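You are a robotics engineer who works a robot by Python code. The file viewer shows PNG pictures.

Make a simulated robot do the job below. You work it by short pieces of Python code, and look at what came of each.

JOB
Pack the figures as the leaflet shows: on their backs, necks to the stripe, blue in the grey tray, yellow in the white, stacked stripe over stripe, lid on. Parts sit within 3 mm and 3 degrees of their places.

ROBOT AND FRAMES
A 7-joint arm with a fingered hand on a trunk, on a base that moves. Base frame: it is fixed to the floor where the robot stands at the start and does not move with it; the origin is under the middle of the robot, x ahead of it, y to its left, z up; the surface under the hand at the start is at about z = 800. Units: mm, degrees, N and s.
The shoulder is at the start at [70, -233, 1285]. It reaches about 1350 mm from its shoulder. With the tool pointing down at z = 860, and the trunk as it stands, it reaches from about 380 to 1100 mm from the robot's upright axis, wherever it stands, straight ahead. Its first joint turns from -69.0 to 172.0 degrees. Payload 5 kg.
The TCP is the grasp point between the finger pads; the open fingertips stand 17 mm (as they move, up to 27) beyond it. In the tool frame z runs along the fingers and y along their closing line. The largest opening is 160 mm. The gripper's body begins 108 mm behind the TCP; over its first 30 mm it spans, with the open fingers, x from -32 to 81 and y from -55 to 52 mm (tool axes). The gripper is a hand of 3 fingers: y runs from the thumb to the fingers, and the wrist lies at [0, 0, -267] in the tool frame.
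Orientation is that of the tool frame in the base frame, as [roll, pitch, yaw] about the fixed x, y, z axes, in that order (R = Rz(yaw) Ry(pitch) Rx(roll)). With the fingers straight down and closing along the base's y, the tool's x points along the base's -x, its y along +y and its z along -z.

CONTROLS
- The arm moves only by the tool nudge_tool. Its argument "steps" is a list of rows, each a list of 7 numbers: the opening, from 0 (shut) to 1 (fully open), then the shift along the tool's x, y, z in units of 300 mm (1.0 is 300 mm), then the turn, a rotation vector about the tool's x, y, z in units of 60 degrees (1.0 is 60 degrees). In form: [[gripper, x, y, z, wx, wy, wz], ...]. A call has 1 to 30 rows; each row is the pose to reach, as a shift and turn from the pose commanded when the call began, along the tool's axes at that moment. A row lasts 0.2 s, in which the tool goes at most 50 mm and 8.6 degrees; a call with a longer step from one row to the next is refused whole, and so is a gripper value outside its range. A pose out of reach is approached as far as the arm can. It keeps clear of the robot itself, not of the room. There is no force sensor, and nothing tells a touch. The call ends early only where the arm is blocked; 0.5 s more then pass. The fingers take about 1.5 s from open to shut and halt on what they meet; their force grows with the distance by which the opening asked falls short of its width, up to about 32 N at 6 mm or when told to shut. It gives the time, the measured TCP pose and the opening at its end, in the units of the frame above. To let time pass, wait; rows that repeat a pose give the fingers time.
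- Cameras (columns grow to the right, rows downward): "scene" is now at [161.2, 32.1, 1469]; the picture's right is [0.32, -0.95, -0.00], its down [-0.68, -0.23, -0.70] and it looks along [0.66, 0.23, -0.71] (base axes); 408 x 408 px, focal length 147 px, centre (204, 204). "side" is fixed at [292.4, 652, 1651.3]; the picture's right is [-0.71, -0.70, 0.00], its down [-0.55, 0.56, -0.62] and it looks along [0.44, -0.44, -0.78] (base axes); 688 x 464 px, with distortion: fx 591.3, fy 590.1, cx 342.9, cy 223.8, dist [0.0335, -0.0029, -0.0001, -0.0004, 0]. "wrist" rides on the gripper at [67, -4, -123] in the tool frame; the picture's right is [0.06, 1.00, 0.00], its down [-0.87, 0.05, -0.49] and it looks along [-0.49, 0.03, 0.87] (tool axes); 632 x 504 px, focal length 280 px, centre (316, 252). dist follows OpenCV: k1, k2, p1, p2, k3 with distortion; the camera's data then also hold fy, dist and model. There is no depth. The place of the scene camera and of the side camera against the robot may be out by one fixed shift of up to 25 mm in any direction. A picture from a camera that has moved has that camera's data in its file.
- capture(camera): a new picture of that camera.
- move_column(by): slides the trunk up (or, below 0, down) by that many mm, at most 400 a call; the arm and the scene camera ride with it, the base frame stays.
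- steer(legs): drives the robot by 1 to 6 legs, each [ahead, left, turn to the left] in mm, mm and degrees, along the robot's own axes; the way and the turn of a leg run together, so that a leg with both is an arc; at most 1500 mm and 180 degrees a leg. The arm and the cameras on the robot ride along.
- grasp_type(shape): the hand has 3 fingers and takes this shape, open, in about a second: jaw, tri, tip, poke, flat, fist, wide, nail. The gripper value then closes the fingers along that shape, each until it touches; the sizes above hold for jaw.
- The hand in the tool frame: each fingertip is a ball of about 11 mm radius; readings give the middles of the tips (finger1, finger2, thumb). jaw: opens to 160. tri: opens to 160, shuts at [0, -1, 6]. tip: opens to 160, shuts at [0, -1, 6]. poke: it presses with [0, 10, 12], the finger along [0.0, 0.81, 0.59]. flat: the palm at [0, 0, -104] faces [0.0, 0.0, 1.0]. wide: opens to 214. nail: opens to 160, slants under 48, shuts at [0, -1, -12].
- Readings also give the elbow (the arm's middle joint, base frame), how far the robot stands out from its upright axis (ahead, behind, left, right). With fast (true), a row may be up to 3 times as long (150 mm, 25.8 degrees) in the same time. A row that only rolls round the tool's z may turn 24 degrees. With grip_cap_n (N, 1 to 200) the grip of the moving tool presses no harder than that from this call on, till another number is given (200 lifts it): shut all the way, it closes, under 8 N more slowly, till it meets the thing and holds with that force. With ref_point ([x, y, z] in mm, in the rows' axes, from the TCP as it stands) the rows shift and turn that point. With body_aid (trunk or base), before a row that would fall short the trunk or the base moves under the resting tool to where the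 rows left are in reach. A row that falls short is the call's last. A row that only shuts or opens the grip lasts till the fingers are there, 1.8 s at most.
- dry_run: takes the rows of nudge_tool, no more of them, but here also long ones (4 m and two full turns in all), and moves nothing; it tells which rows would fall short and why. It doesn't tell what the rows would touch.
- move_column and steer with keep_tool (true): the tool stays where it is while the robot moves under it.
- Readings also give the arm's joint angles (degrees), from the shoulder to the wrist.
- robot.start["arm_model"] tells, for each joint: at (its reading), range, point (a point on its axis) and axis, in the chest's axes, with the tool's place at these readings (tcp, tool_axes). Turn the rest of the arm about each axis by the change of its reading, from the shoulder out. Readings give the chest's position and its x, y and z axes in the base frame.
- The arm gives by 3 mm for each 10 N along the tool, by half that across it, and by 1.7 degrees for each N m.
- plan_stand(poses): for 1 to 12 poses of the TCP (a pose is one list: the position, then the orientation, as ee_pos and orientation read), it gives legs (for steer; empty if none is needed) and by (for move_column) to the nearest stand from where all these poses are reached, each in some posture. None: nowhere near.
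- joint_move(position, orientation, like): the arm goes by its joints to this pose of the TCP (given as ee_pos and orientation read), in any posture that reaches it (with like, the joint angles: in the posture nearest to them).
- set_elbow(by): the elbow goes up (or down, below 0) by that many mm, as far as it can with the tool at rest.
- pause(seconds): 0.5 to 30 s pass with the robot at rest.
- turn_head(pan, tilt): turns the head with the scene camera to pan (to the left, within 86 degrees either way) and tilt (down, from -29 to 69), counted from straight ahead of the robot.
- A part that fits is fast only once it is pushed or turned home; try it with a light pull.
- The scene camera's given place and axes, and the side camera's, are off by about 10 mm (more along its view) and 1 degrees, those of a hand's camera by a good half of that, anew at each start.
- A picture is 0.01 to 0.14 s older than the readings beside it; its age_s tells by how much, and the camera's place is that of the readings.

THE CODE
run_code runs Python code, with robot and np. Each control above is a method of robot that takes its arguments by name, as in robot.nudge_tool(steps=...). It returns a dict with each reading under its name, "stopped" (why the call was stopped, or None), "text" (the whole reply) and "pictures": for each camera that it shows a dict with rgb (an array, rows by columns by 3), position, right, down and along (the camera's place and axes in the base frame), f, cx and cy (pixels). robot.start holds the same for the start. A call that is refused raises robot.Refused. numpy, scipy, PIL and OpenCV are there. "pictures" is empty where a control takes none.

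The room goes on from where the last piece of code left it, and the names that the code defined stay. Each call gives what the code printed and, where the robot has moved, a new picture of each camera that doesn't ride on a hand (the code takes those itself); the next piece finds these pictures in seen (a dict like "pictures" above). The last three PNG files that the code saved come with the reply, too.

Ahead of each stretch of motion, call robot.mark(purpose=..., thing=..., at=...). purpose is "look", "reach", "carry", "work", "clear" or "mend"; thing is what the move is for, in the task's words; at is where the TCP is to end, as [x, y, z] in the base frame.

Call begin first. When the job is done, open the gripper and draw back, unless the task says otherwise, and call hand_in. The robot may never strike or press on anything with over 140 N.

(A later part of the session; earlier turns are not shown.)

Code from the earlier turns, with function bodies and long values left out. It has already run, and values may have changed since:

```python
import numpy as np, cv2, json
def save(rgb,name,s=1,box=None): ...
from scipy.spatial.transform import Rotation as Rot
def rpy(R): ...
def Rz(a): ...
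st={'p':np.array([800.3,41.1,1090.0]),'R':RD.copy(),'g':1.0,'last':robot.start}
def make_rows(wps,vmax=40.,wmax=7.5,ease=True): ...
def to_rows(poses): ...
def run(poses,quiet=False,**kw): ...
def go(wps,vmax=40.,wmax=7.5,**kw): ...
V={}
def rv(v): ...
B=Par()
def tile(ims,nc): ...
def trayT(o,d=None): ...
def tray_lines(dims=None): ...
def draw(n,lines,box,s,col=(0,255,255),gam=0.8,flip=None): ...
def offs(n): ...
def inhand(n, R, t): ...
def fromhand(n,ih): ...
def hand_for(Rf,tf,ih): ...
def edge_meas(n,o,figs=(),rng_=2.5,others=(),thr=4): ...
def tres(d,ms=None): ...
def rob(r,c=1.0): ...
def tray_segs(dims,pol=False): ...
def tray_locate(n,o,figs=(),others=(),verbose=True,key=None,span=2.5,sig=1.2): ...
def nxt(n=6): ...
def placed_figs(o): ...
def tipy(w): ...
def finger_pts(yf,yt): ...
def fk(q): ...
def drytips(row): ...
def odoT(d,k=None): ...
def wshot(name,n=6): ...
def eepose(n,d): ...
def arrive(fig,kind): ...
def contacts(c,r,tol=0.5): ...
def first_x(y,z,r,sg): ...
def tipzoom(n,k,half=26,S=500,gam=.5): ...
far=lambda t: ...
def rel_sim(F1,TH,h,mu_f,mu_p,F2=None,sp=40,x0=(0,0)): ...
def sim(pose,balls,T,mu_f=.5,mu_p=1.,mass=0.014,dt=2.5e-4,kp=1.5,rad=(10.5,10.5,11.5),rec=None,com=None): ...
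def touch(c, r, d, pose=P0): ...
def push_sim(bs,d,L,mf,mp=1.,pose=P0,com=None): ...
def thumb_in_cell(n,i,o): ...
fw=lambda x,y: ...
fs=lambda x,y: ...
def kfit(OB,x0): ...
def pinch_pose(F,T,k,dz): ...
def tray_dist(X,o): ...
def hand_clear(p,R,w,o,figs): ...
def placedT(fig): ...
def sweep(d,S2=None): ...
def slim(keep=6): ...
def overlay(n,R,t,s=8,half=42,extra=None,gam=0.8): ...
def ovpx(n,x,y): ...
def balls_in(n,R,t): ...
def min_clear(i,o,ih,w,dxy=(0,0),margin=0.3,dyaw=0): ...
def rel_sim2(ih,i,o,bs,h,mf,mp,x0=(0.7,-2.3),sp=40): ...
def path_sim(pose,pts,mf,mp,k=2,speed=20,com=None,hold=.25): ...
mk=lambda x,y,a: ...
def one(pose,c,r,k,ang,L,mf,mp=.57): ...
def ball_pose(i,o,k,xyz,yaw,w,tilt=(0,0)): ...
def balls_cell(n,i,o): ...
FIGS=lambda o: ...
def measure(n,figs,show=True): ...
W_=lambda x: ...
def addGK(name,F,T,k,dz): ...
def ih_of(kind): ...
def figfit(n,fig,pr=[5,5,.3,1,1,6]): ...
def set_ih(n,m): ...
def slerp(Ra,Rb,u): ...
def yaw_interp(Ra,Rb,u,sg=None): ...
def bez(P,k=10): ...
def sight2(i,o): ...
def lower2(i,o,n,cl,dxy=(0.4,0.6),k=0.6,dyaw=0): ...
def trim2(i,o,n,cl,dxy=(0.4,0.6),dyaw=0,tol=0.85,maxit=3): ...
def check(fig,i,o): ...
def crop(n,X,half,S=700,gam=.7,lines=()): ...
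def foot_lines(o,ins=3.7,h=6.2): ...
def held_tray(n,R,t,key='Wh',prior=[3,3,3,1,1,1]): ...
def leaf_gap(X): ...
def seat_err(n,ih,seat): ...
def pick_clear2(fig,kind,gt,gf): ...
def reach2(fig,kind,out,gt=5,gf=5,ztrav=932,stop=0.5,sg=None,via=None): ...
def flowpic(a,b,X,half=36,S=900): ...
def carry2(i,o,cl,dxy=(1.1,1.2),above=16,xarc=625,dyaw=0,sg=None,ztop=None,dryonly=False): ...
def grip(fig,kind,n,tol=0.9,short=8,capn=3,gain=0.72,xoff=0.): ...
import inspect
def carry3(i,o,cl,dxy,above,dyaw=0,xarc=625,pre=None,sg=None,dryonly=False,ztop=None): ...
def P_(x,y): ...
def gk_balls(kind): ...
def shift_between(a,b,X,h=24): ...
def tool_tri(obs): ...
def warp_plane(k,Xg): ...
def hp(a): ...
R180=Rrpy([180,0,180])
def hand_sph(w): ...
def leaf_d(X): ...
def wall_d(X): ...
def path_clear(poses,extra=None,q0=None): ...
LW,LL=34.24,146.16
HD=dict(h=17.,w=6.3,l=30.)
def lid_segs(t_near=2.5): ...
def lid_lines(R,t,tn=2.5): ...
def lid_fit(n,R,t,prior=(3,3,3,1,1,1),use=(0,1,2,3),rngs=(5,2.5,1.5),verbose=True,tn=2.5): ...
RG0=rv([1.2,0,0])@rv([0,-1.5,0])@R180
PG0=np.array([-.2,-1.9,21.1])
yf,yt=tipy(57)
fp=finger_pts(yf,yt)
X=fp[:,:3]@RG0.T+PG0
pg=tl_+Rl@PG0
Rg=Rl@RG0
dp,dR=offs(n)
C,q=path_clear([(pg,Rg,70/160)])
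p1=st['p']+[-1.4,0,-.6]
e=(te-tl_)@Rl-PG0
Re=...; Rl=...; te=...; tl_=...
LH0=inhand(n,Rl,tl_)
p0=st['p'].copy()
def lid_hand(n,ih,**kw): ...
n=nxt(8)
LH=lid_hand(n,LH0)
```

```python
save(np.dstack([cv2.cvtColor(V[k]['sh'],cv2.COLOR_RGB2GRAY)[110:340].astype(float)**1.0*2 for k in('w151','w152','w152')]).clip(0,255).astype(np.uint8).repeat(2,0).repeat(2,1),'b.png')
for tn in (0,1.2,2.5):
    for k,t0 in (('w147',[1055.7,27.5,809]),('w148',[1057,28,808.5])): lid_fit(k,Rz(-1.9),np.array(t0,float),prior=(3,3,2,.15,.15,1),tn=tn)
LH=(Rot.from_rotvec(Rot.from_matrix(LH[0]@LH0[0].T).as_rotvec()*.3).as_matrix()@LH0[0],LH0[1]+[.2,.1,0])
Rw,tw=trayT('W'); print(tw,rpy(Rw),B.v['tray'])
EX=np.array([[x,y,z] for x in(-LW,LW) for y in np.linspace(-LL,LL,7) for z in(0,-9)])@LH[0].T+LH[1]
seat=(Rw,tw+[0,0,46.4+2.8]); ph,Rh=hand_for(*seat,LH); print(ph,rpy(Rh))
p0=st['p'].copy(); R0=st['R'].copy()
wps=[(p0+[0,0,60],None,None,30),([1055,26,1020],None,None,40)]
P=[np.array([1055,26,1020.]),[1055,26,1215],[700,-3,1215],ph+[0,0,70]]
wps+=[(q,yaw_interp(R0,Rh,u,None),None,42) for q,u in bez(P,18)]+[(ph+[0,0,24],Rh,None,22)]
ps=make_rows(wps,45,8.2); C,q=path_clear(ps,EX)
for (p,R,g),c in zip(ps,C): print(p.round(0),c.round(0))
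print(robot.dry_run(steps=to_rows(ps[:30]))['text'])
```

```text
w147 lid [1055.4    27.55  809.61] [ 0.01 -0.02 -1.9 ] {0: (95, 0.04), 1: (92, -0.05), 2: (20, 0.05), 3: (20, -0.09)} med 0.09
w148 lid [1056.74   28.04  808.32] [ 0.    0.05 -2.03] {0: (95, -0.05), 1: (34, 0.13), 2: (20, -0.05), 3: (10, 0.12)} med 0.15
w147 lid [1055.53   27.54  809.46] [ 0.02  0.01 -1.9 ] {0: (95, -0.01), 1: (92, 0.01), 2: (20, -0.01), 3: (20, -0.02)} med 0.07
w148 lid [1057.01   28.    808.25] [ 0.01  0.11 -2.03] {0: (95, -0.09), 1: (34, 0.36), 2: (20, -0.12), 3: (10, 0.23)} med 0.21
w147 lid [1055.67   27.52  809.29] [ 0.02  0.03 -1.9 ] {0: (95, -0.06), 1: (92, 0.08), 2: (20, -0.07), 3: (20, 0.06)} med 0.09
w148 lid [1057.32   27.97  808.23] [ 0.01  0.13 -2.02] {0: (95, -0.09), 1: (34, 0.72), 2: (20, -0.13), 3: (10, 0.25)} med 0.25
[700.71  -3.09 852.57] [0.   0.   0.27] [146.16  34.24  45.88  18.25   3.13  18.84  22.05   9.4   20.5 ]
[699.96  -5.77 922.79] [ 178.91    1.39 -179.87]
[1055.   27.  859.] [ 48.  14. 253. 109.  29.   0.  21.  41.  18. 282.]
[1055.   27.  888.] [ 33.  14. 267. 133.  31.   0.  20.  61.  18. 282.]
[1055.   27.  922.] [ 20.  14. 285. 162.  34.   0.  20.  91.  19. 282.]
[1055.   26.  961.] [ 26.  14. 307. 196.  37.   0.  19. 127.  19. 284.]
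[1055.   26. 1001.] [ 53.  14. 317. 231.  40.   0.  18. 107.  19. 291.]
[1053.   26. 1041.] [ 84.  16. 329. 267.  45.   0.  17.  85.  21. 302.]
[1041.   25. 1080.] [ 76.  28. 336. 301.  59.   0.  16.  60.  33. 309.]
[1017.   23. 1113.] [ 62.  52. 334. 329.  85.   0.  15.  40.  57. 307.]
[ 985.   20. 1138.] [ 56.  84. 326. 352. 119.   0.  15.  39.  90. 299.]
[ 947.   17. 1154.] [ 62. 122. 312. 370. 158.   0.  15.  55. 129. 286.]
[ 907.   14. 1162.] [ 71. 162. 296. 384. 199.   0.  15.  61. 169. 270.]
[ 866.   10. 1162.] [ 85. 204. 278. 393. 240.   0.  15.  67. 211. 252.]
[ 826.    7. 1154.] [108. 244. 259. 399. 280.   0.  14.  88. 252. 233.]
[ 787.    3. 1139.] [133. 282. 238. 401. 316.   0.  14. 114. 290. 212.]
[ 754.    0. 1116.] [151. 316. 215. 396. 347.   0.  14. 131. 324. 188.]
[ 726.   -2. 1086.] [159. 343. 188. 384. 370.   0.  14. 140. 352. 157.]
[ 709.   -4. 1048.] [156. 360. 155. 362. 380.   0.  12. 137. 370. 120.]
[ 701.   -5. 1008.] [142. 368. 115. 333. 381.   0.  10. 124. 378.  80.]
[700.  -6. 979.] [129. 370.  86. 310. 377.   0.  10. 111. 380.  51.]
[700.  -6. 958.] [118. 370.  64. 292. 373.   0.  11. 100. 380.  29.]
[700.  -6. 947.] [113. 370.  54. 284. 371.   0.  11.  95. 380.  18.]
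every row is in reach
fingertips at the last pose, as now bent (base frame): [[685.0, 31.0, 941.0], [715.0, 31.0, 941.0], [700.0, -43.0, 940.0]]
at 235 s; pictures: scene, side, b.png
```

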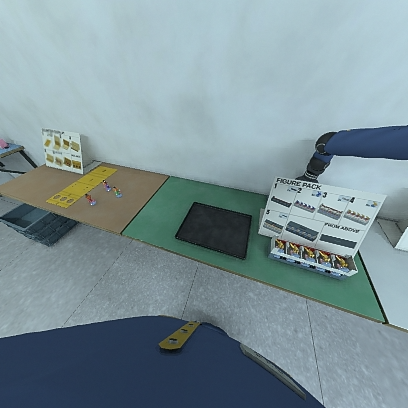

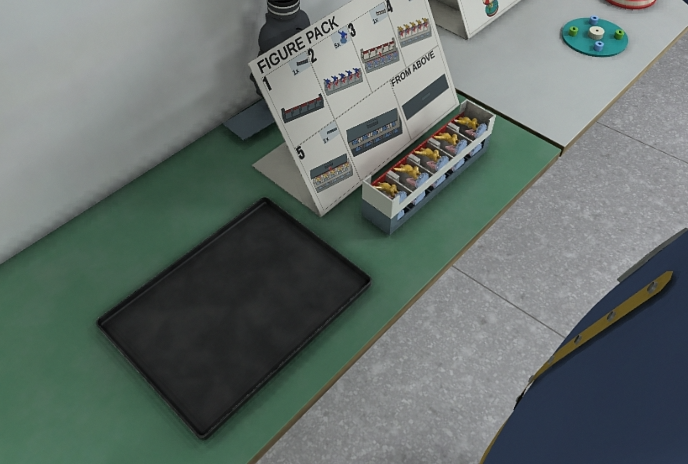

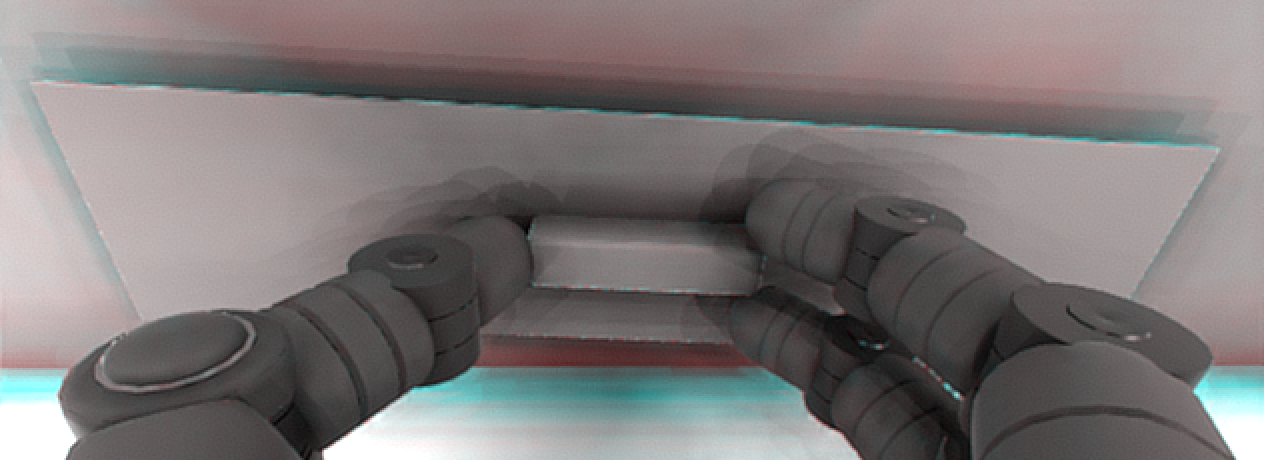

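```python
lid_fit.__defaults__=lid_fit.__defaults__[:-1]+(0.3,)
Rl,tl_=lid_fit('w151',Rl,tl_,prior=(3,3,2,.1,.1,2),use=(0,2,3,4)); LH0=inhand('w151',Rl,tl_); print(LH0[1],rpy(R180@LH0[0]))
def lid_hand(n,ih,use=(0,2,3,4),**kw):
    R,t=lid_fit(n,*fromhand(n,ih),prior=(1,.3,1,1,1,2),use=use,**kw); h=inhand(n,R,t); print('  in hand',h[1].round(2),rpy(R180@h[0]).round(2),V[n]['width']); return h
LH=lid_hand('w152',LH0); ph,Rh=hand_for(*seat,LH); print(ph,rpy(Rh))
wps=[(p0+[0,0,60],None,None,26),([1055,26,1020],None,None,38)]
P=[np.array([1055,26,1020.]),[1055,26,1215],[700,-3,1205],ph+[0,0,70]]
wps+=[(q,yaw_interp(R0,Rh,u,None),None,40) for q,u in bez(P,18)]+[(ph+[0,0,26],Rh,None,20)]
ps=make_rows(wps,45,8.2); C,q=path_clear(ps,EX); print(len(ps),C.min(0).round(0))
r=run(ps)
n=nxt(8); save(cv2.resize(V[n]['sh'],None,fx=2,fy=2,interpolation=cv2.INTER_CUBIC),'b.png')
LH=lid_hand(n,LH,rngs=(3,2,1.5))
```

```text
w151 lid [1056.09   29.39  808.75] [ 0.03 -0.06 -1.75] {0: (95, 0.03), 2: (18, 0.07), 3: (9, -0.12), 4: (16, -1.0)} med 0.23
[ 0.07  2.18 21.07] [-0.92  1.33  0.12]
w152 lid [1055.53   28.74  822.54] [ 0.18 -0.13 -1.68] {0: (95, 0.09), 2: (18, 0.01), 3: (9, -0.04), 4: (13, -1.5)} med 0.24
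  in hand [ 0.52  2.18 21.05] [-0.83  1.39  0.25] 52.4
[700.73  -5.58 922.79] [179.16   1.38 179.99]
22 [ 21.  14.  56. 108.  29.   0.  10.  35.  18.  20.]
{'t': 239.4, 'ee_pos': [702.4, -6.0, 947.7], 'orientation': [178.9, 1.3, 179.9], 'width': 52.3, 'fingertips': [[15.9, 36.6, 6.3], [-15.5, 36.0, 5.7], [-0.2, -37.2, 4.6]], 'joint angles': [123.5, 53.0, -129.6, 134.0, -67.1, 4.8, 76.0], 'stopped': None}
err [ 1.67 -0.42 -1.09] [ 0.26  0.08 -0.09]
w153 lid [702.87  -3.19 926.85] [0.32 0.18 0.32] {0: (89, 0.07), 2: (18, 0.04), 3: (9, -0.07), 4: (14, -1.24)} med 0.21
  in hand [ 0.45  2.19 21.38] [-0.72  1.52  0.37] 52.3
at 239 s; pictures: scene, side, b.png
```

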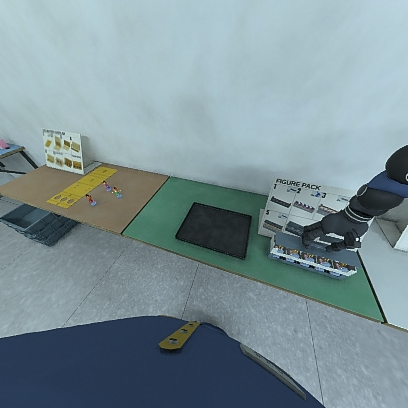

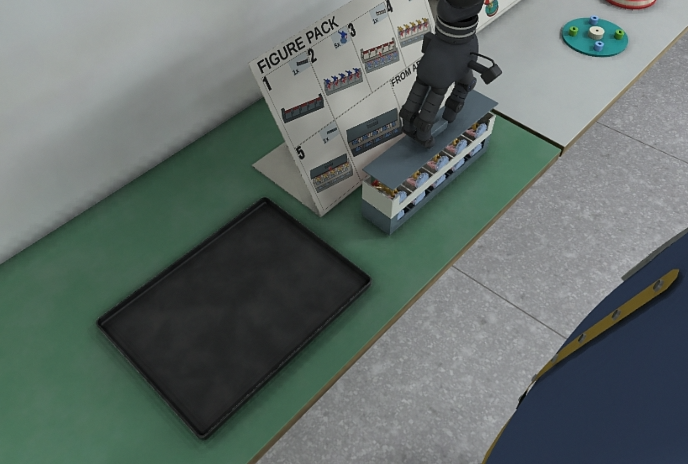

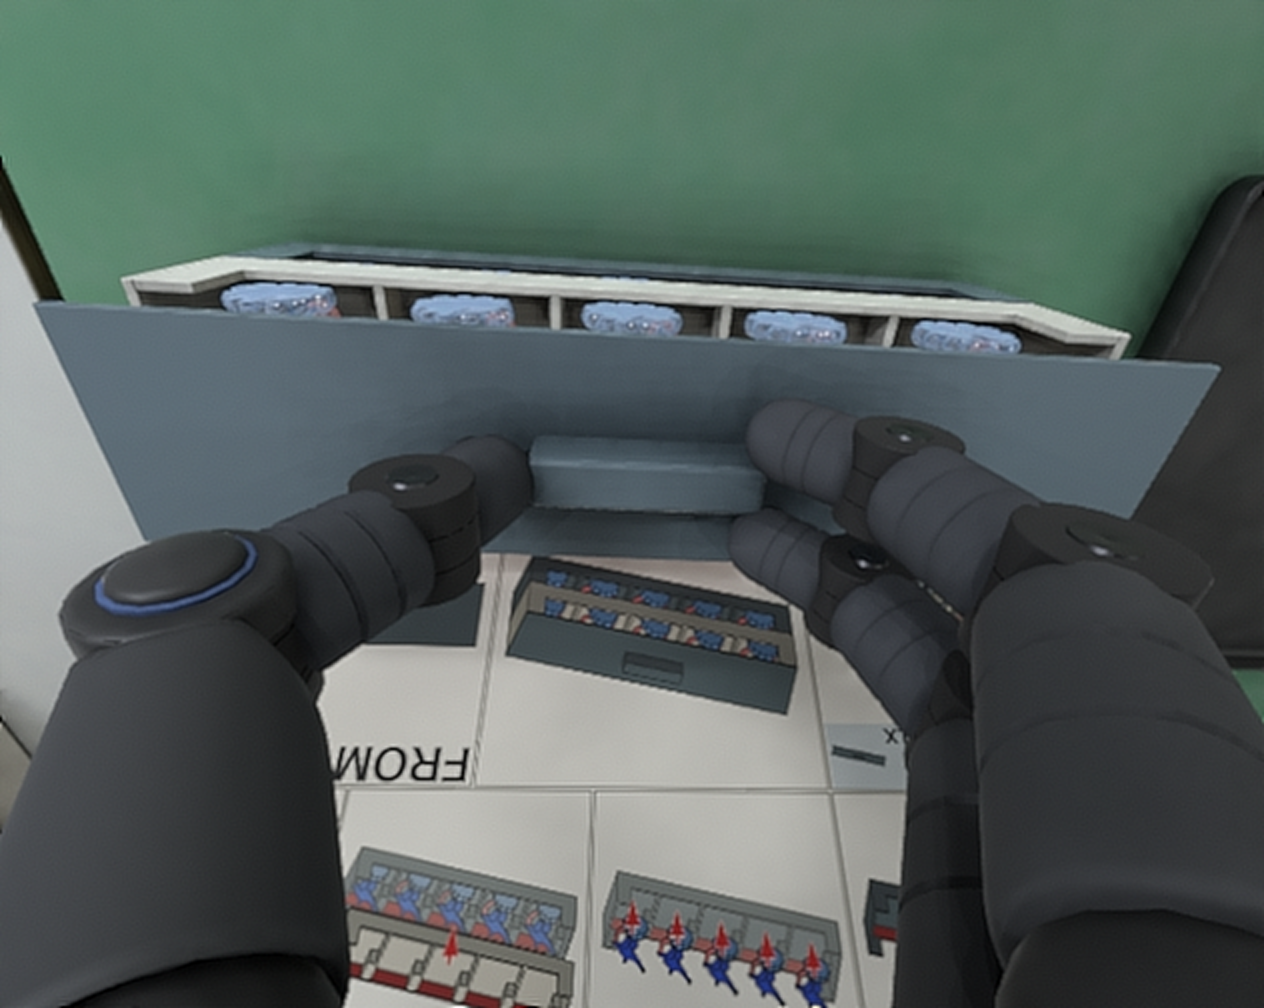

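```python
def lid_box(n,ih):
    R,t=fromhand(n,ih); return (R,t,np.array([[[-LW,-LL,-3.2],[LW,LL,0]],[[-LW+3.5,-LL+3.5,-9],[LW-3.5,LL-3.5,0]]]))
def lid_sight(n,ih,fit=True):
    m=tray_locate(n,'W',placed_figs('W'),others=[lid_box(n,ih)])
    if fit: ih=lid_hand(n,ih,use=(0,1,2,3),rngs=(2,1.5,1.5))
    Rw,tw=trayT('W'); R,t=fromhand(n,ih); print('lid vs tray top',(Rw.T@(t-tw)-[0,0,B.v['tray'][2]]).round(2),rpy(Rw.T@R).round(2))
    L=[l@Rw.T+tw for l in tray_lines()]+lid_lines(R,t,3.)
    ims=[crop(n,tw+Rw@[-LW,s*(LL-8),46]*.5+.5*(t-tw+R@[-LW,s*(LL-8),0]),24,640,.7,ln) for ln in (L,[]) for s in(1,-1)]
    save(tile(ims,2),'a.png'); return ih
src=inspect.getsource(lid_fit).replace("[[[-HD['w']-2,-HD['l']-3,0],[HD['w']+2,HD['l']+3,HD['h']+2]]]","[[[-HD['w'],-HD['l'],0],[HD['w'],HD['l'],HD['h']]]]"); exec(src); lid_fit.__defaults__=lid_fit.__defaults__[:-1]+(2.5,)
for tn in (0.3,2.5): lid_hand(n,LH,use=(0,1,2,3,4),rngs=(2.5,2,1.5),tn=tn)
LH=lid_sight(n,LH)
R,t=fromhand(n,LH); save(np.hstack([crop(n,t+[0,0,5],40,800,.7,ln) for ln in (lid_lines(R,t,2.5),[])]),'b.png')
```

```text
w153 lid [702.83  -3.17 926.76] [0.29 0.52 0.31] {0: (87, 0.05), 1: (22, 0.14), 2: (18, -0.01), 3: (9, -0.04), 4: (13, -1.25)} med 0.20
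  in hand [ 0.5   2.2  21.47] [-0.75  1.86  0.35] 52.3
w153 lid [703.33  -3.17 926.65] [0.26 1.12 0.31] {0: (89, 0.05), 1: (22, 0.33), 2: (18, 0.0), 3: (9, -0.05), 4: (16, -0.75)} med 0.34
  in hand [ 0.01  2.21 21.6 ] [-0.78  2.46  0.34] 52.3
w153 edges 85/88 cross 18 med 0.56 e_w153 [ 0.91  0.39  0.25  0.01 -0.02  0.01] tcp [703.74  -5.38 948.45]
w153 lid [704.22  -2.79 926.85] [0.28 1.02 0.32] {0: (89, -0.03), 1: (22, 0.29), 2: (18, -0.08), 3: (9, 0.07)} med 0.28
  in hand [ 0.04  2.19 21.64] [-0.77  2.38  0.34] 52.3
lid vs tray top [ 3.5   0.28 28.41] [0.28 1.02 0.05]
at 239 s; pictures: a.png, b.png
```

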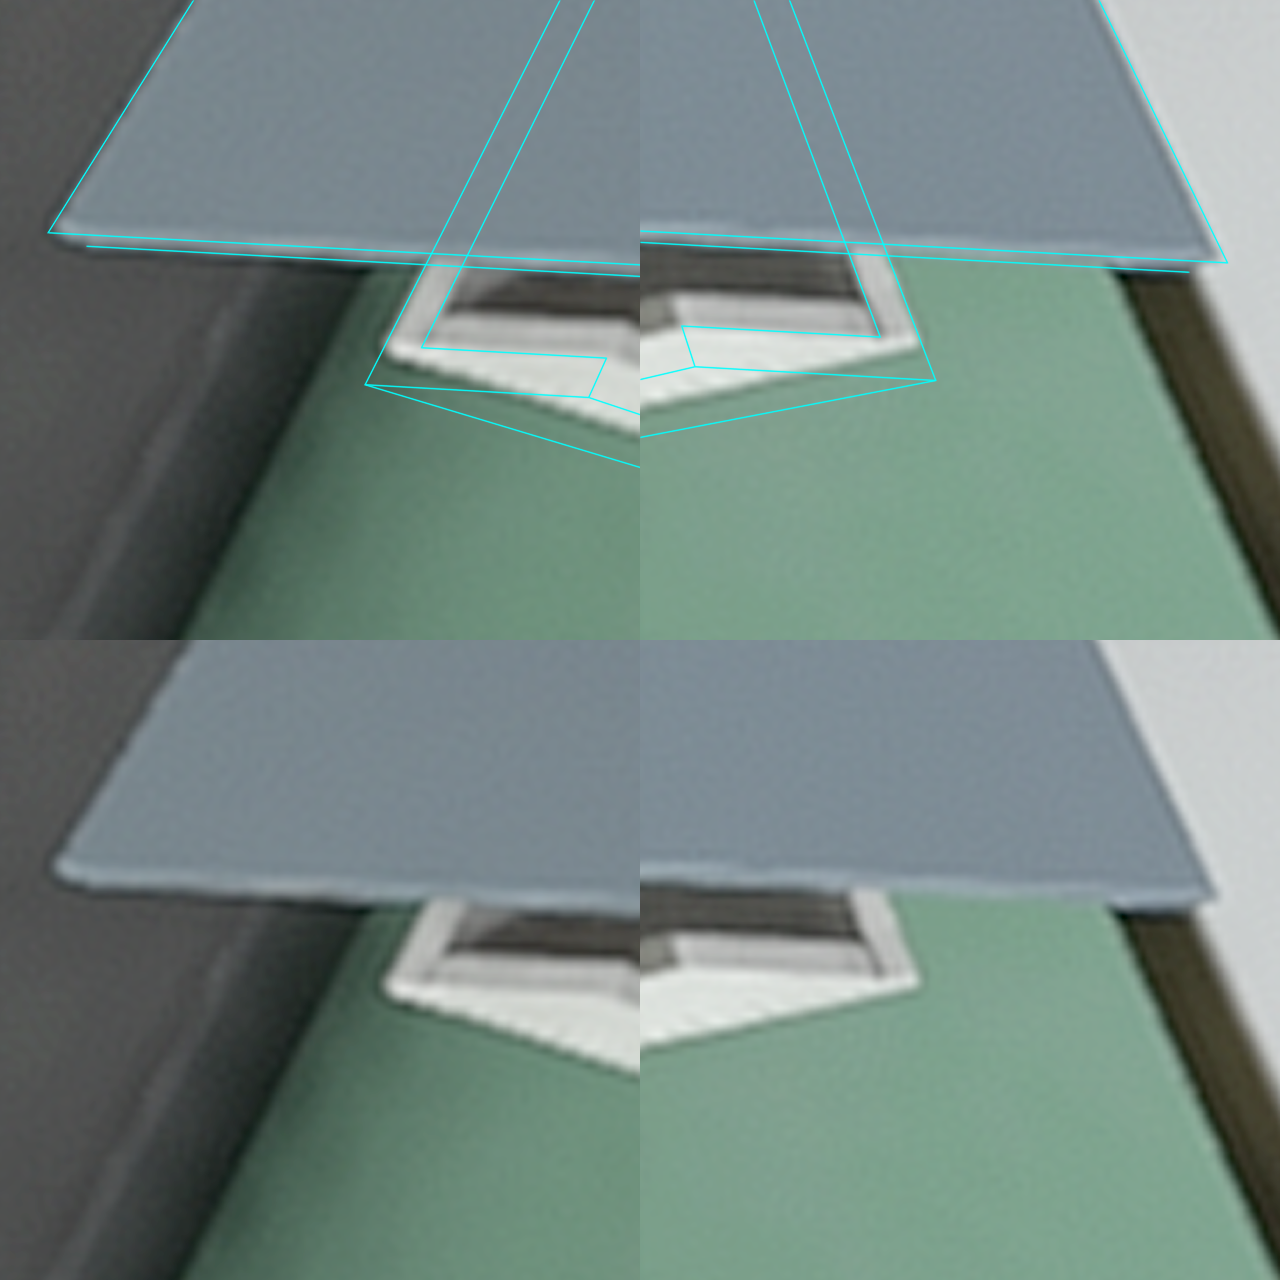

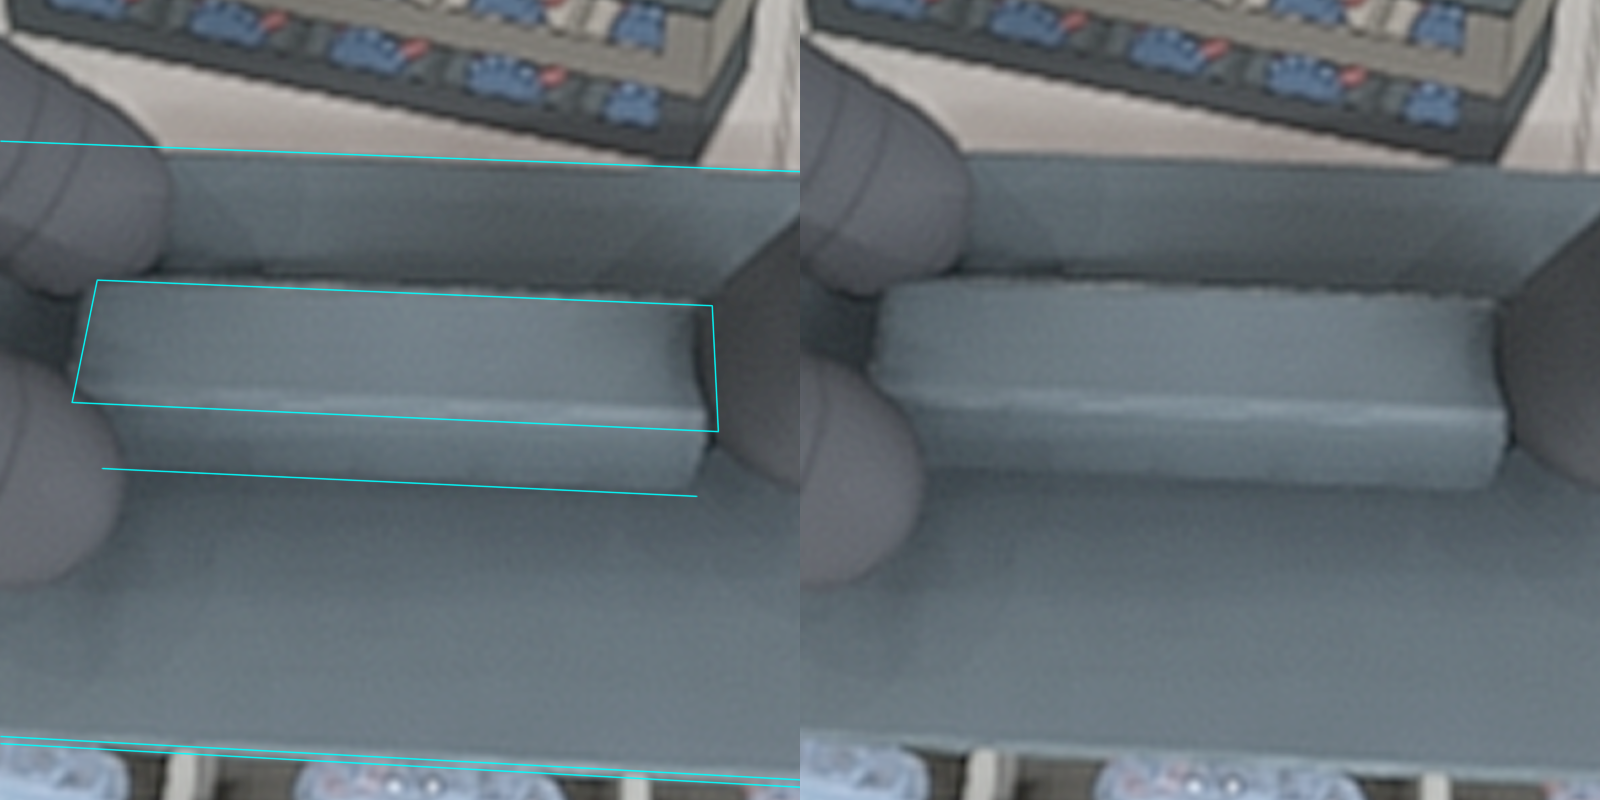

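```python
def lid_hand(n,ih,use=(0,1,2,3),**kw):
    R,t=lid_fit(n,*fromhand(n,ih),prior=(1,.1,1,.25,1,2),use=use,**kw); h=inhand(n,R,t); print('  in hand',h[1].round(2),rpy(R180@h[0]).round(2),V[n]['width']); return h
lid_fit.__defaults__=lid_fit.__defaults__[:-1]+(1.3,)
B.v['e_'+n][:]=0
Rr,tr=fromhand(n,LH); LH=inhand(n,rv([-.33,-.6,0])@Rr,tr+[-.3,1.0,0])
def lid_sight(n,ih,fit=True,span=3.5,sig=3.,x0=None):
    m=tray_locate(n,'W',placed_figs('W'),others=[lid_box(n,ih)],span=span,sig=sig)
    if fit: ih=lid_hand(n,ih,rngs=(2,1.5,1.5))
    Rw,tw=trayT('W'); R,t=fromhand(n,ih); print('lid vs tray top',(Rw.T@(t-tw)-[0,0,B.v['tray'][2]]).round(2),rpy(Rw.T@R).round(2))
    L=[l@Rw.T+tw for l in tray_lines()]+lid_lines(R,t,3.)
    ims=[crop(n,tw+Rw@[-LW,s*(LL-8),46]*.5+.5*(t-tw+R@[-LW,s*(LL-8),0]),24,640,.7,ln) for ln in (L,[]) for s in(1,-1)]
    save(tile(ims,2),'a.png'); return ih
LH=lid_sight(n,LH)
R,t=fromhand(n,LH); save(crop(n,t+[0,0,5],40,800,.7,lid_lines(R,t,2.5)),'b.png')
```

```text
w153 edges 85/88 cross 18 med 0.56 e_w153 [ 0.91  0.39  0.25  0.01 -0.02  0.01] tcp [703.74  -5.38 948.45]
w153 lid [703.95  -1.79 926.96] [-0.09  0.83  0.22] {0: (89, 0.01), 1: (22, 0.18), 2: (18, -0.06), 3: (9, 0.08)} med 0.22
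  in hand [ 0.3   3.19 21.55] [-1.15  2.19  0.25] 52.3
lid vs tray top [ 3.24  1.28 28.52] [-0.09  0.83 -0.05]
at 239 s; pictures: a.png, b.png
```

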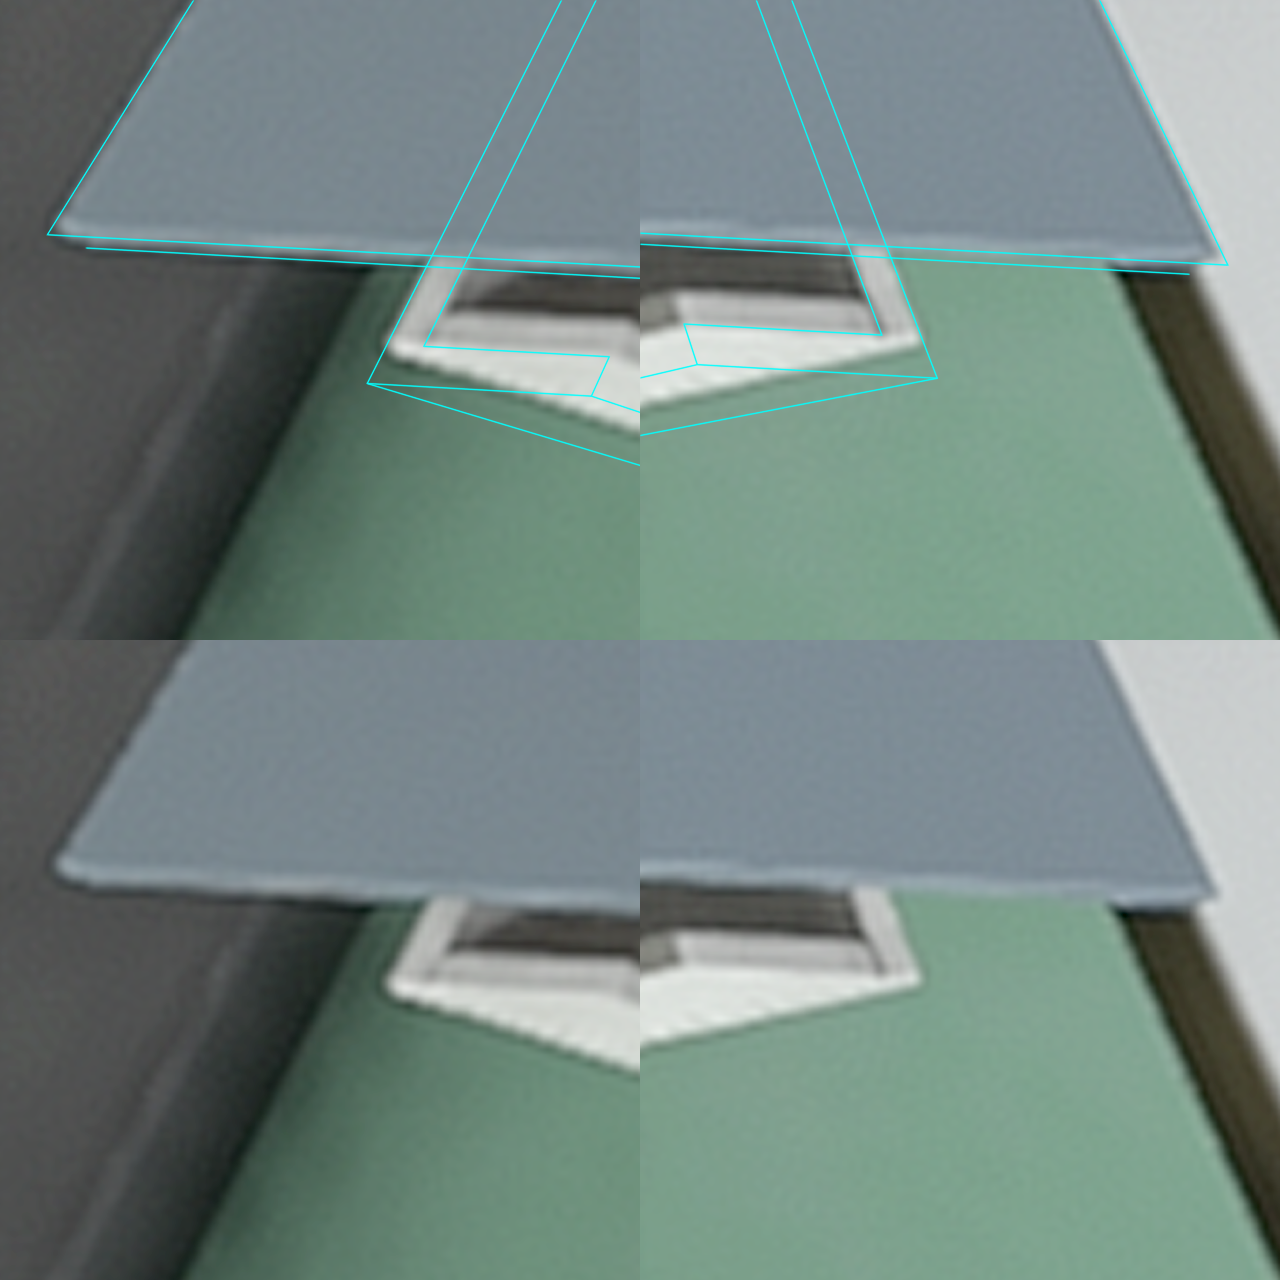

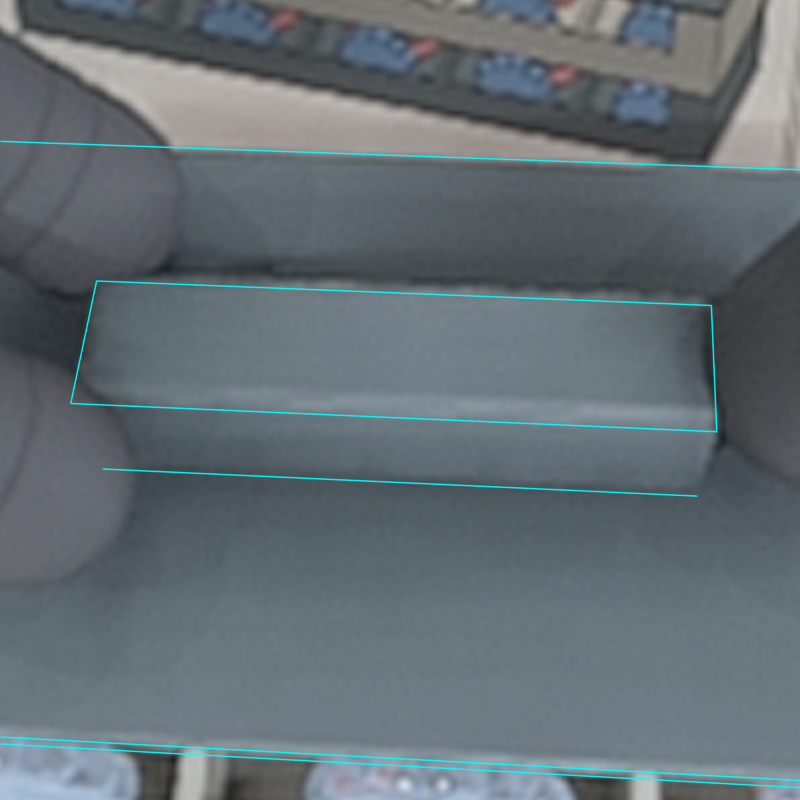

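```python
def tray_loc2(n,ih,corners=None,e0=None):
    key='e_'+n; B.v[key][:]=0
    if e0 is not None: B.v[key][:3]=e0
    B.add(key,B.v[key].copy(),np.array([1.5,1.5,1.5,.1,.1,.1]))
    for rg in (2.,1.5,1.25):
        m=edge_meas(n,'W',placed_figs('W'),rg,others=[lid_box(n,ih)] if ih is not None else (),thr=10); B.fit(lambda d:rob(tres(d,[m]),.7)*.6,keys=[key])
    rs=tres(B.v,[m])/m['w']; print(n,'edges',len(rs),'med %.2f'%np.median(np.abs(rs)),B.v[key],eepose(n,B.v)[0])
def lid_sight(n,ih,e0,fit=True):
    tray_loc2(n,ih,e0=e0)
    if fit: ih=lid_hand(n,ih,rngs=(2,1.5,1.5))
    Rw,tw=trayT('W'); R,t=fromhand(n,ih); print('lid vs tray top',(Rw.T@(t-tw)-[0,0,B.v['tray'][2]]).round(2),rpy(Rw.T@R).round(2))
    L=[l@Rw.T+tw for l in tray_lines()]+lid_lines(R,t,3.)
    ims=[crop(n,tw+Rw@[-LW,s*(LL-14),43]*.5+.5*(t-tw+R@[-LW,s*(LL-14),0]),28,640,.7,ln) for ln in (L,[]) for s in(1,-1)]
    save(tile(ims,2),'a.png'); return ih
LH=lid_sight(n,LH,[-1.9,.4,.25])
Rw,tw=trayT('W'); save(draw(n,[l@Rw.T+tw for l in tray_lines()],(40,105,590,200),3,flip=False,gam=.8),'b.png')
```

```text
w153 edges 136 med 0.24 [-2.58  0.5   0.43 -0.01  0.01  0.03] [700.25  -5.26 948.63]
w153 lid [700.45  -1.68 927.14] [-0.11  0.9   0.24] {0: (88, 0.02), 1: (22, 0.15), 2: (18, -0.05), 3: (9, 0.07)} med 0.22
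  in hand [ 0.3   3.19 21.55] [-1.15  2.23  0.25] 52.3
lid vs tray top [-0.26  1.41 28.69] [-0.11  0.9  -0.03]
at 239 s; pictures: a.png, b.png
```

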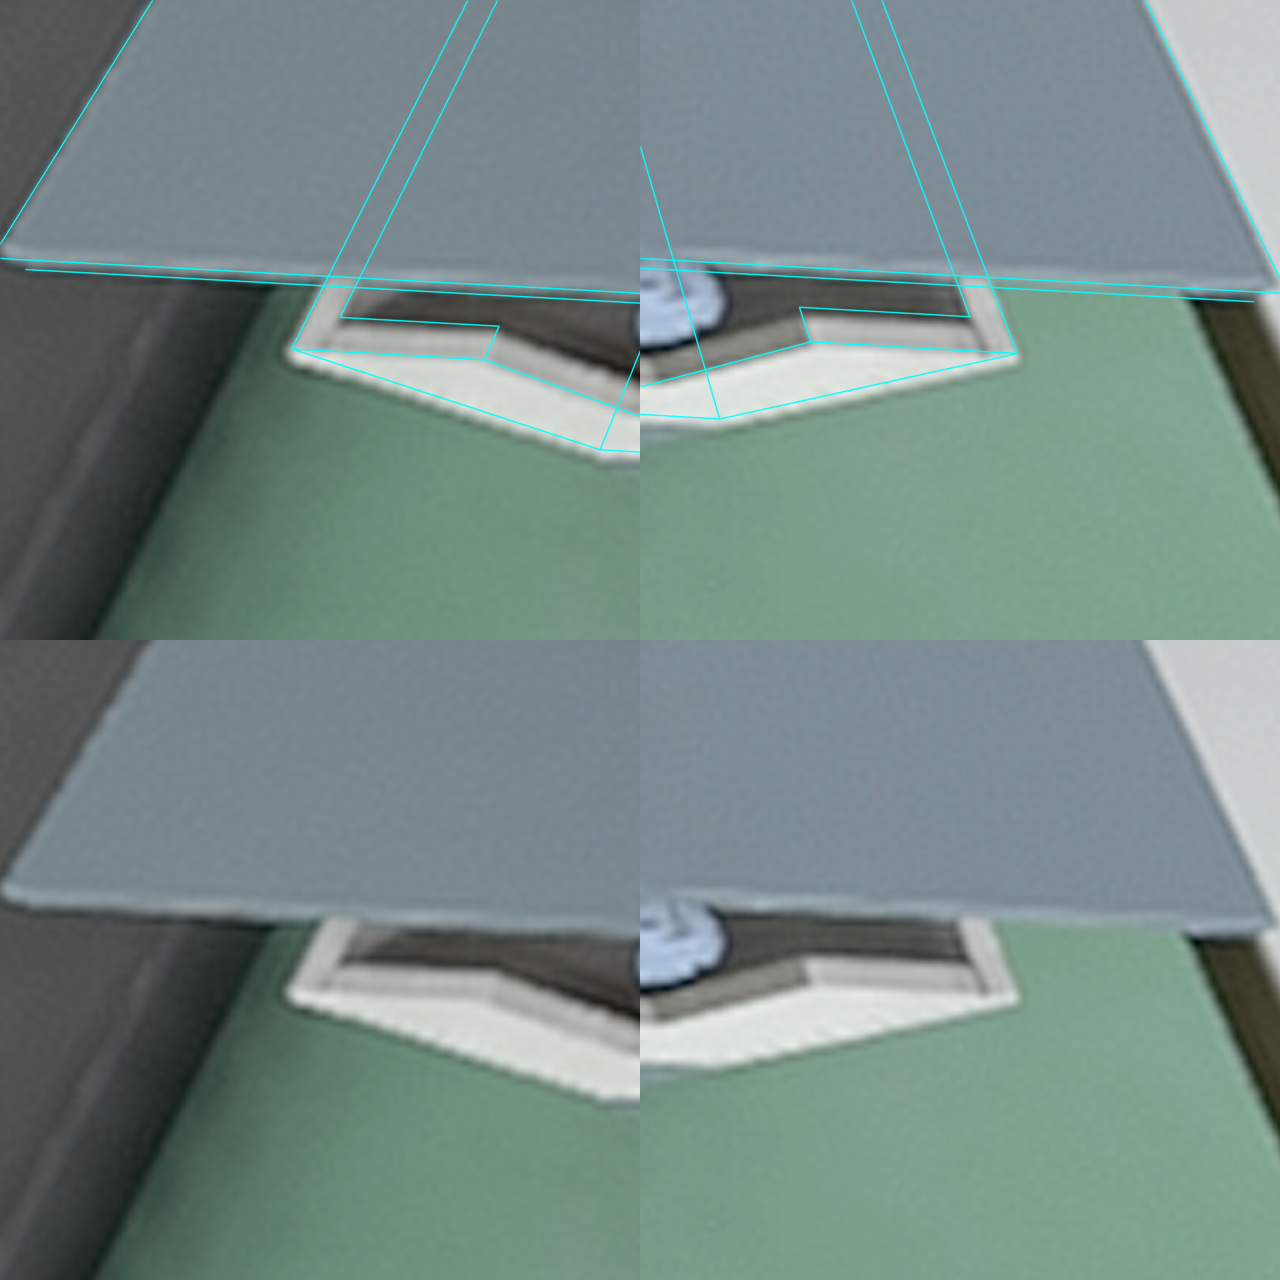

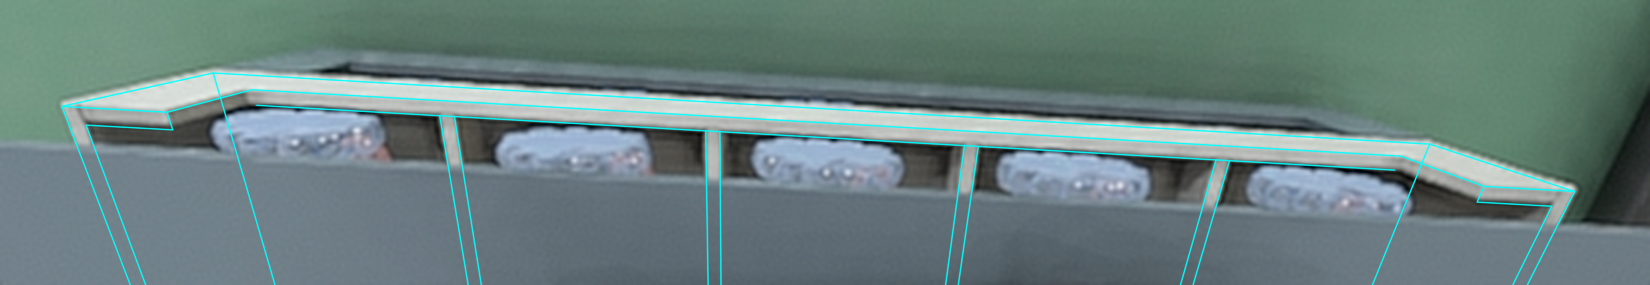

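```python
sg=tray_segs(B.v['tray'])
def seg_res(n,ih,rg=1.75):
    m=edge_meas(n,'W',placed_figs('W'),rg,others=[lid_box(n,ih)],thr=10); rs=tres(B.v,[m])/m['w']
    for i in np.unique(m['idx']):
        k=m['idx']==i; print(i,sg[i].round(0).tolist(),k.sum(),'res %.2f'%np.median(rs[k]),'nr',m['nr'][k][0].round(1),'w %.2f'%m['w'][k].mean())
seg_res(n,LH)
save(crop(n,tw+Rw@[-LW,-29,15],14,700,.9,[l@Rw.T+tw for l in tray_lines()]),'b.png')
```

```text
0 [[32.0, 146.0, 46.0], [-32.0, 146.0, 46.0]] 1 res -0.28 nr [0.9 0.5] w 1.25
4 [[-34.0, 144.0, 46.0], [-34.0, 129.0, 46.0]] 4 res -0.34 nr [ 0.1 -1. ] w 1.25
5 [[-31.0, 141.0, 46.0], [-31.0, 129.0, 46.0]] 3 res -1.19 nr [ 0.1 -1. ] w 1.25
6 [[32.0, -146.0, 46.0], [-32.0, -146.0, 46.0]] 1 res -0.10 nr [ 0.9 -0.4] w 1.25
10 [[-34.0, -144.0, 46.0], [-34.0, -129.0, 46.0]] 4 res 0.64 nr [-0.1  1. ] w 1.25
11 [[-31.0, -141.0, 46.0], [-31.0, -129.0, 46.0]] 3 res 1.49 nr [-0.1  1. ] w 1.25
12 [[-34.0, 125.0, 18.0], [-34.0, -125.0, 18.0]] 83 res 0.15 nr [ 0.1 -1. ] w 1.17
14 [[-31.0, 124.0, 18.0], [-31.0, 91.0, 18.0]] 2 res -0.33 nr [ 0.1 -1. ] w 1.25
17 [[-31.0, 82.0, 18.0], [-31.0, 33.0, 18.0]] 6 res -0.39 nr [ 0.1 -1. ] w 1.25
20 [[-29.0, 85.0, 18.0], [7.0, 85.0, 18.0]] 2 res -0.41 nr [-1.  -0.3] w 1.25
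21 [[-29.0, 88.0, 18.0], [29.0, 88.0, 18.0]] 2 res 0.13 nr [-1.  -0.3] w 1.25
22 [[-31.0, 24.0, 18.0], [-31.0, -24.0, 18.0]] 6 res -0.41 nr [ 0.1 -1. ] w 1.25
25 [[-29.0, 27.0, 18.0], [7.0, 27.0, 18.0]] 2 res -0.24 nr [-1.  -0.1] w 1.25
26 [[-29.0, 30.0, 18.0], [29.0, 30.0, 18.0]] 2 res 0.22 nr [-1.  -0.1] w 1.25
27 [[-31.0, -33.0, 18.0], [-31.0, -82.0, 18.0]] 9 res -0.46 nr [ 0.1 -1. ] w 1.25
30 [[-29.0, -30.0, 18.0], [7.0, -30.0, 18.0]] 2 res -0.38 nr [-1.  0.] w 1.25
31 [[-29.0, -27.0, 18.0], [29.0, -27.0, 18.0]] 2 res 0.35 nr [-1.  0.] w 1.25
32 [[-31.0, -91.0, 18.0], [-31.0, -124.0, 18.0]] 3 res -0.42 nr [ 0.1 -1. ] w 1.25
35 [[-29.0, -88.0, 18.0], [7.0, -88.0, 18.0]] 2 res -0.16 nr [-1.   0.2] w 1.25
36 [[-29.0, -85.0, 18.0], [29.0, -85.0, 18.0]] 2 res 0.11 nr [-1.   0.2] w 1.25
at 239 s; pictures: b.png
```

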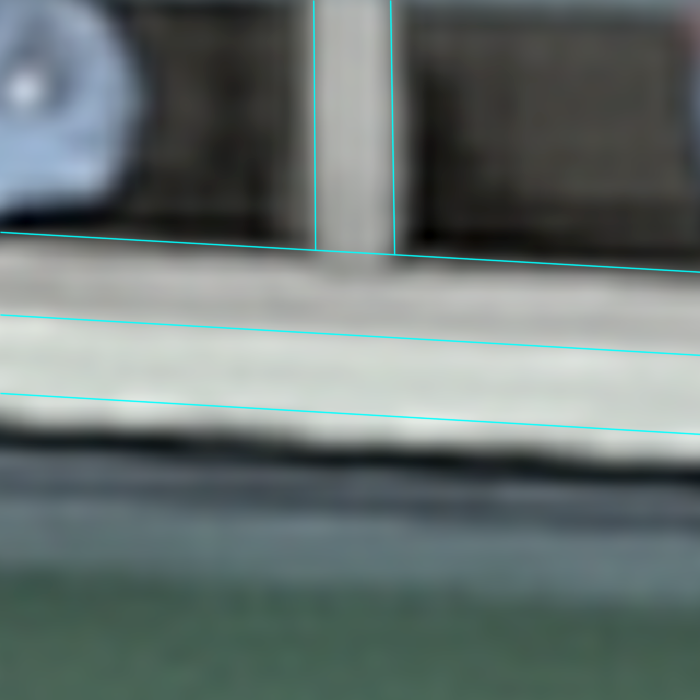

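```python
p0=st['p'].copy(); Rn=rv([0.05,-0.4,0])@st['R']; sh=np.array([-0.15,-1.0,0])
r=go([(p0+sh+[0,0,-10],Rn,None,7),(p0+sh+[0,0,-17.3],Rn,None,5)])
n=nxt(8); LH=lid_sight(n,LH,[-1.6,.5,.4])
```

```text
{'t': 240.5, 'ee_pos': [700.3, -6.1, 930.1], 'orientation': [178.9, 1.4, 179.9], 'width': 52.3, 'fingertips': [[15.9, 36.6, 6.3], [-15.5, 36.0, 5.7], [-0.2, -37.2, 4.6]], 'joint angles': [119.4, 54.3, -126.5, 133.7, -68.9, 2.7, 75.5], 'stopped': None}
err [-0.28  0.48 -1.39] [ 0.22  0.38 -0.09]
w154 edges 107 med 0.12 [-1.88  0.5   0.58 -0.01  0.    0.03] [699.15  -6.27 931.21]
w154 lid [699.31  -2.69 909.98] [-0.22  1.18  0.24] {0: (85, -0.07), 1: (22, 0.17), 2: (18, -0.0), 3: (9, 0.1)} med 0.30
  in hand [ 0.35  3.18 21.29] [-1.28  2.56  0.22] 52.3
lid vs tray top [-1.41  0.4  11.54] [-0.22  1.18 -0.03]
at 241 s; pictures: scene, side, a.png
```

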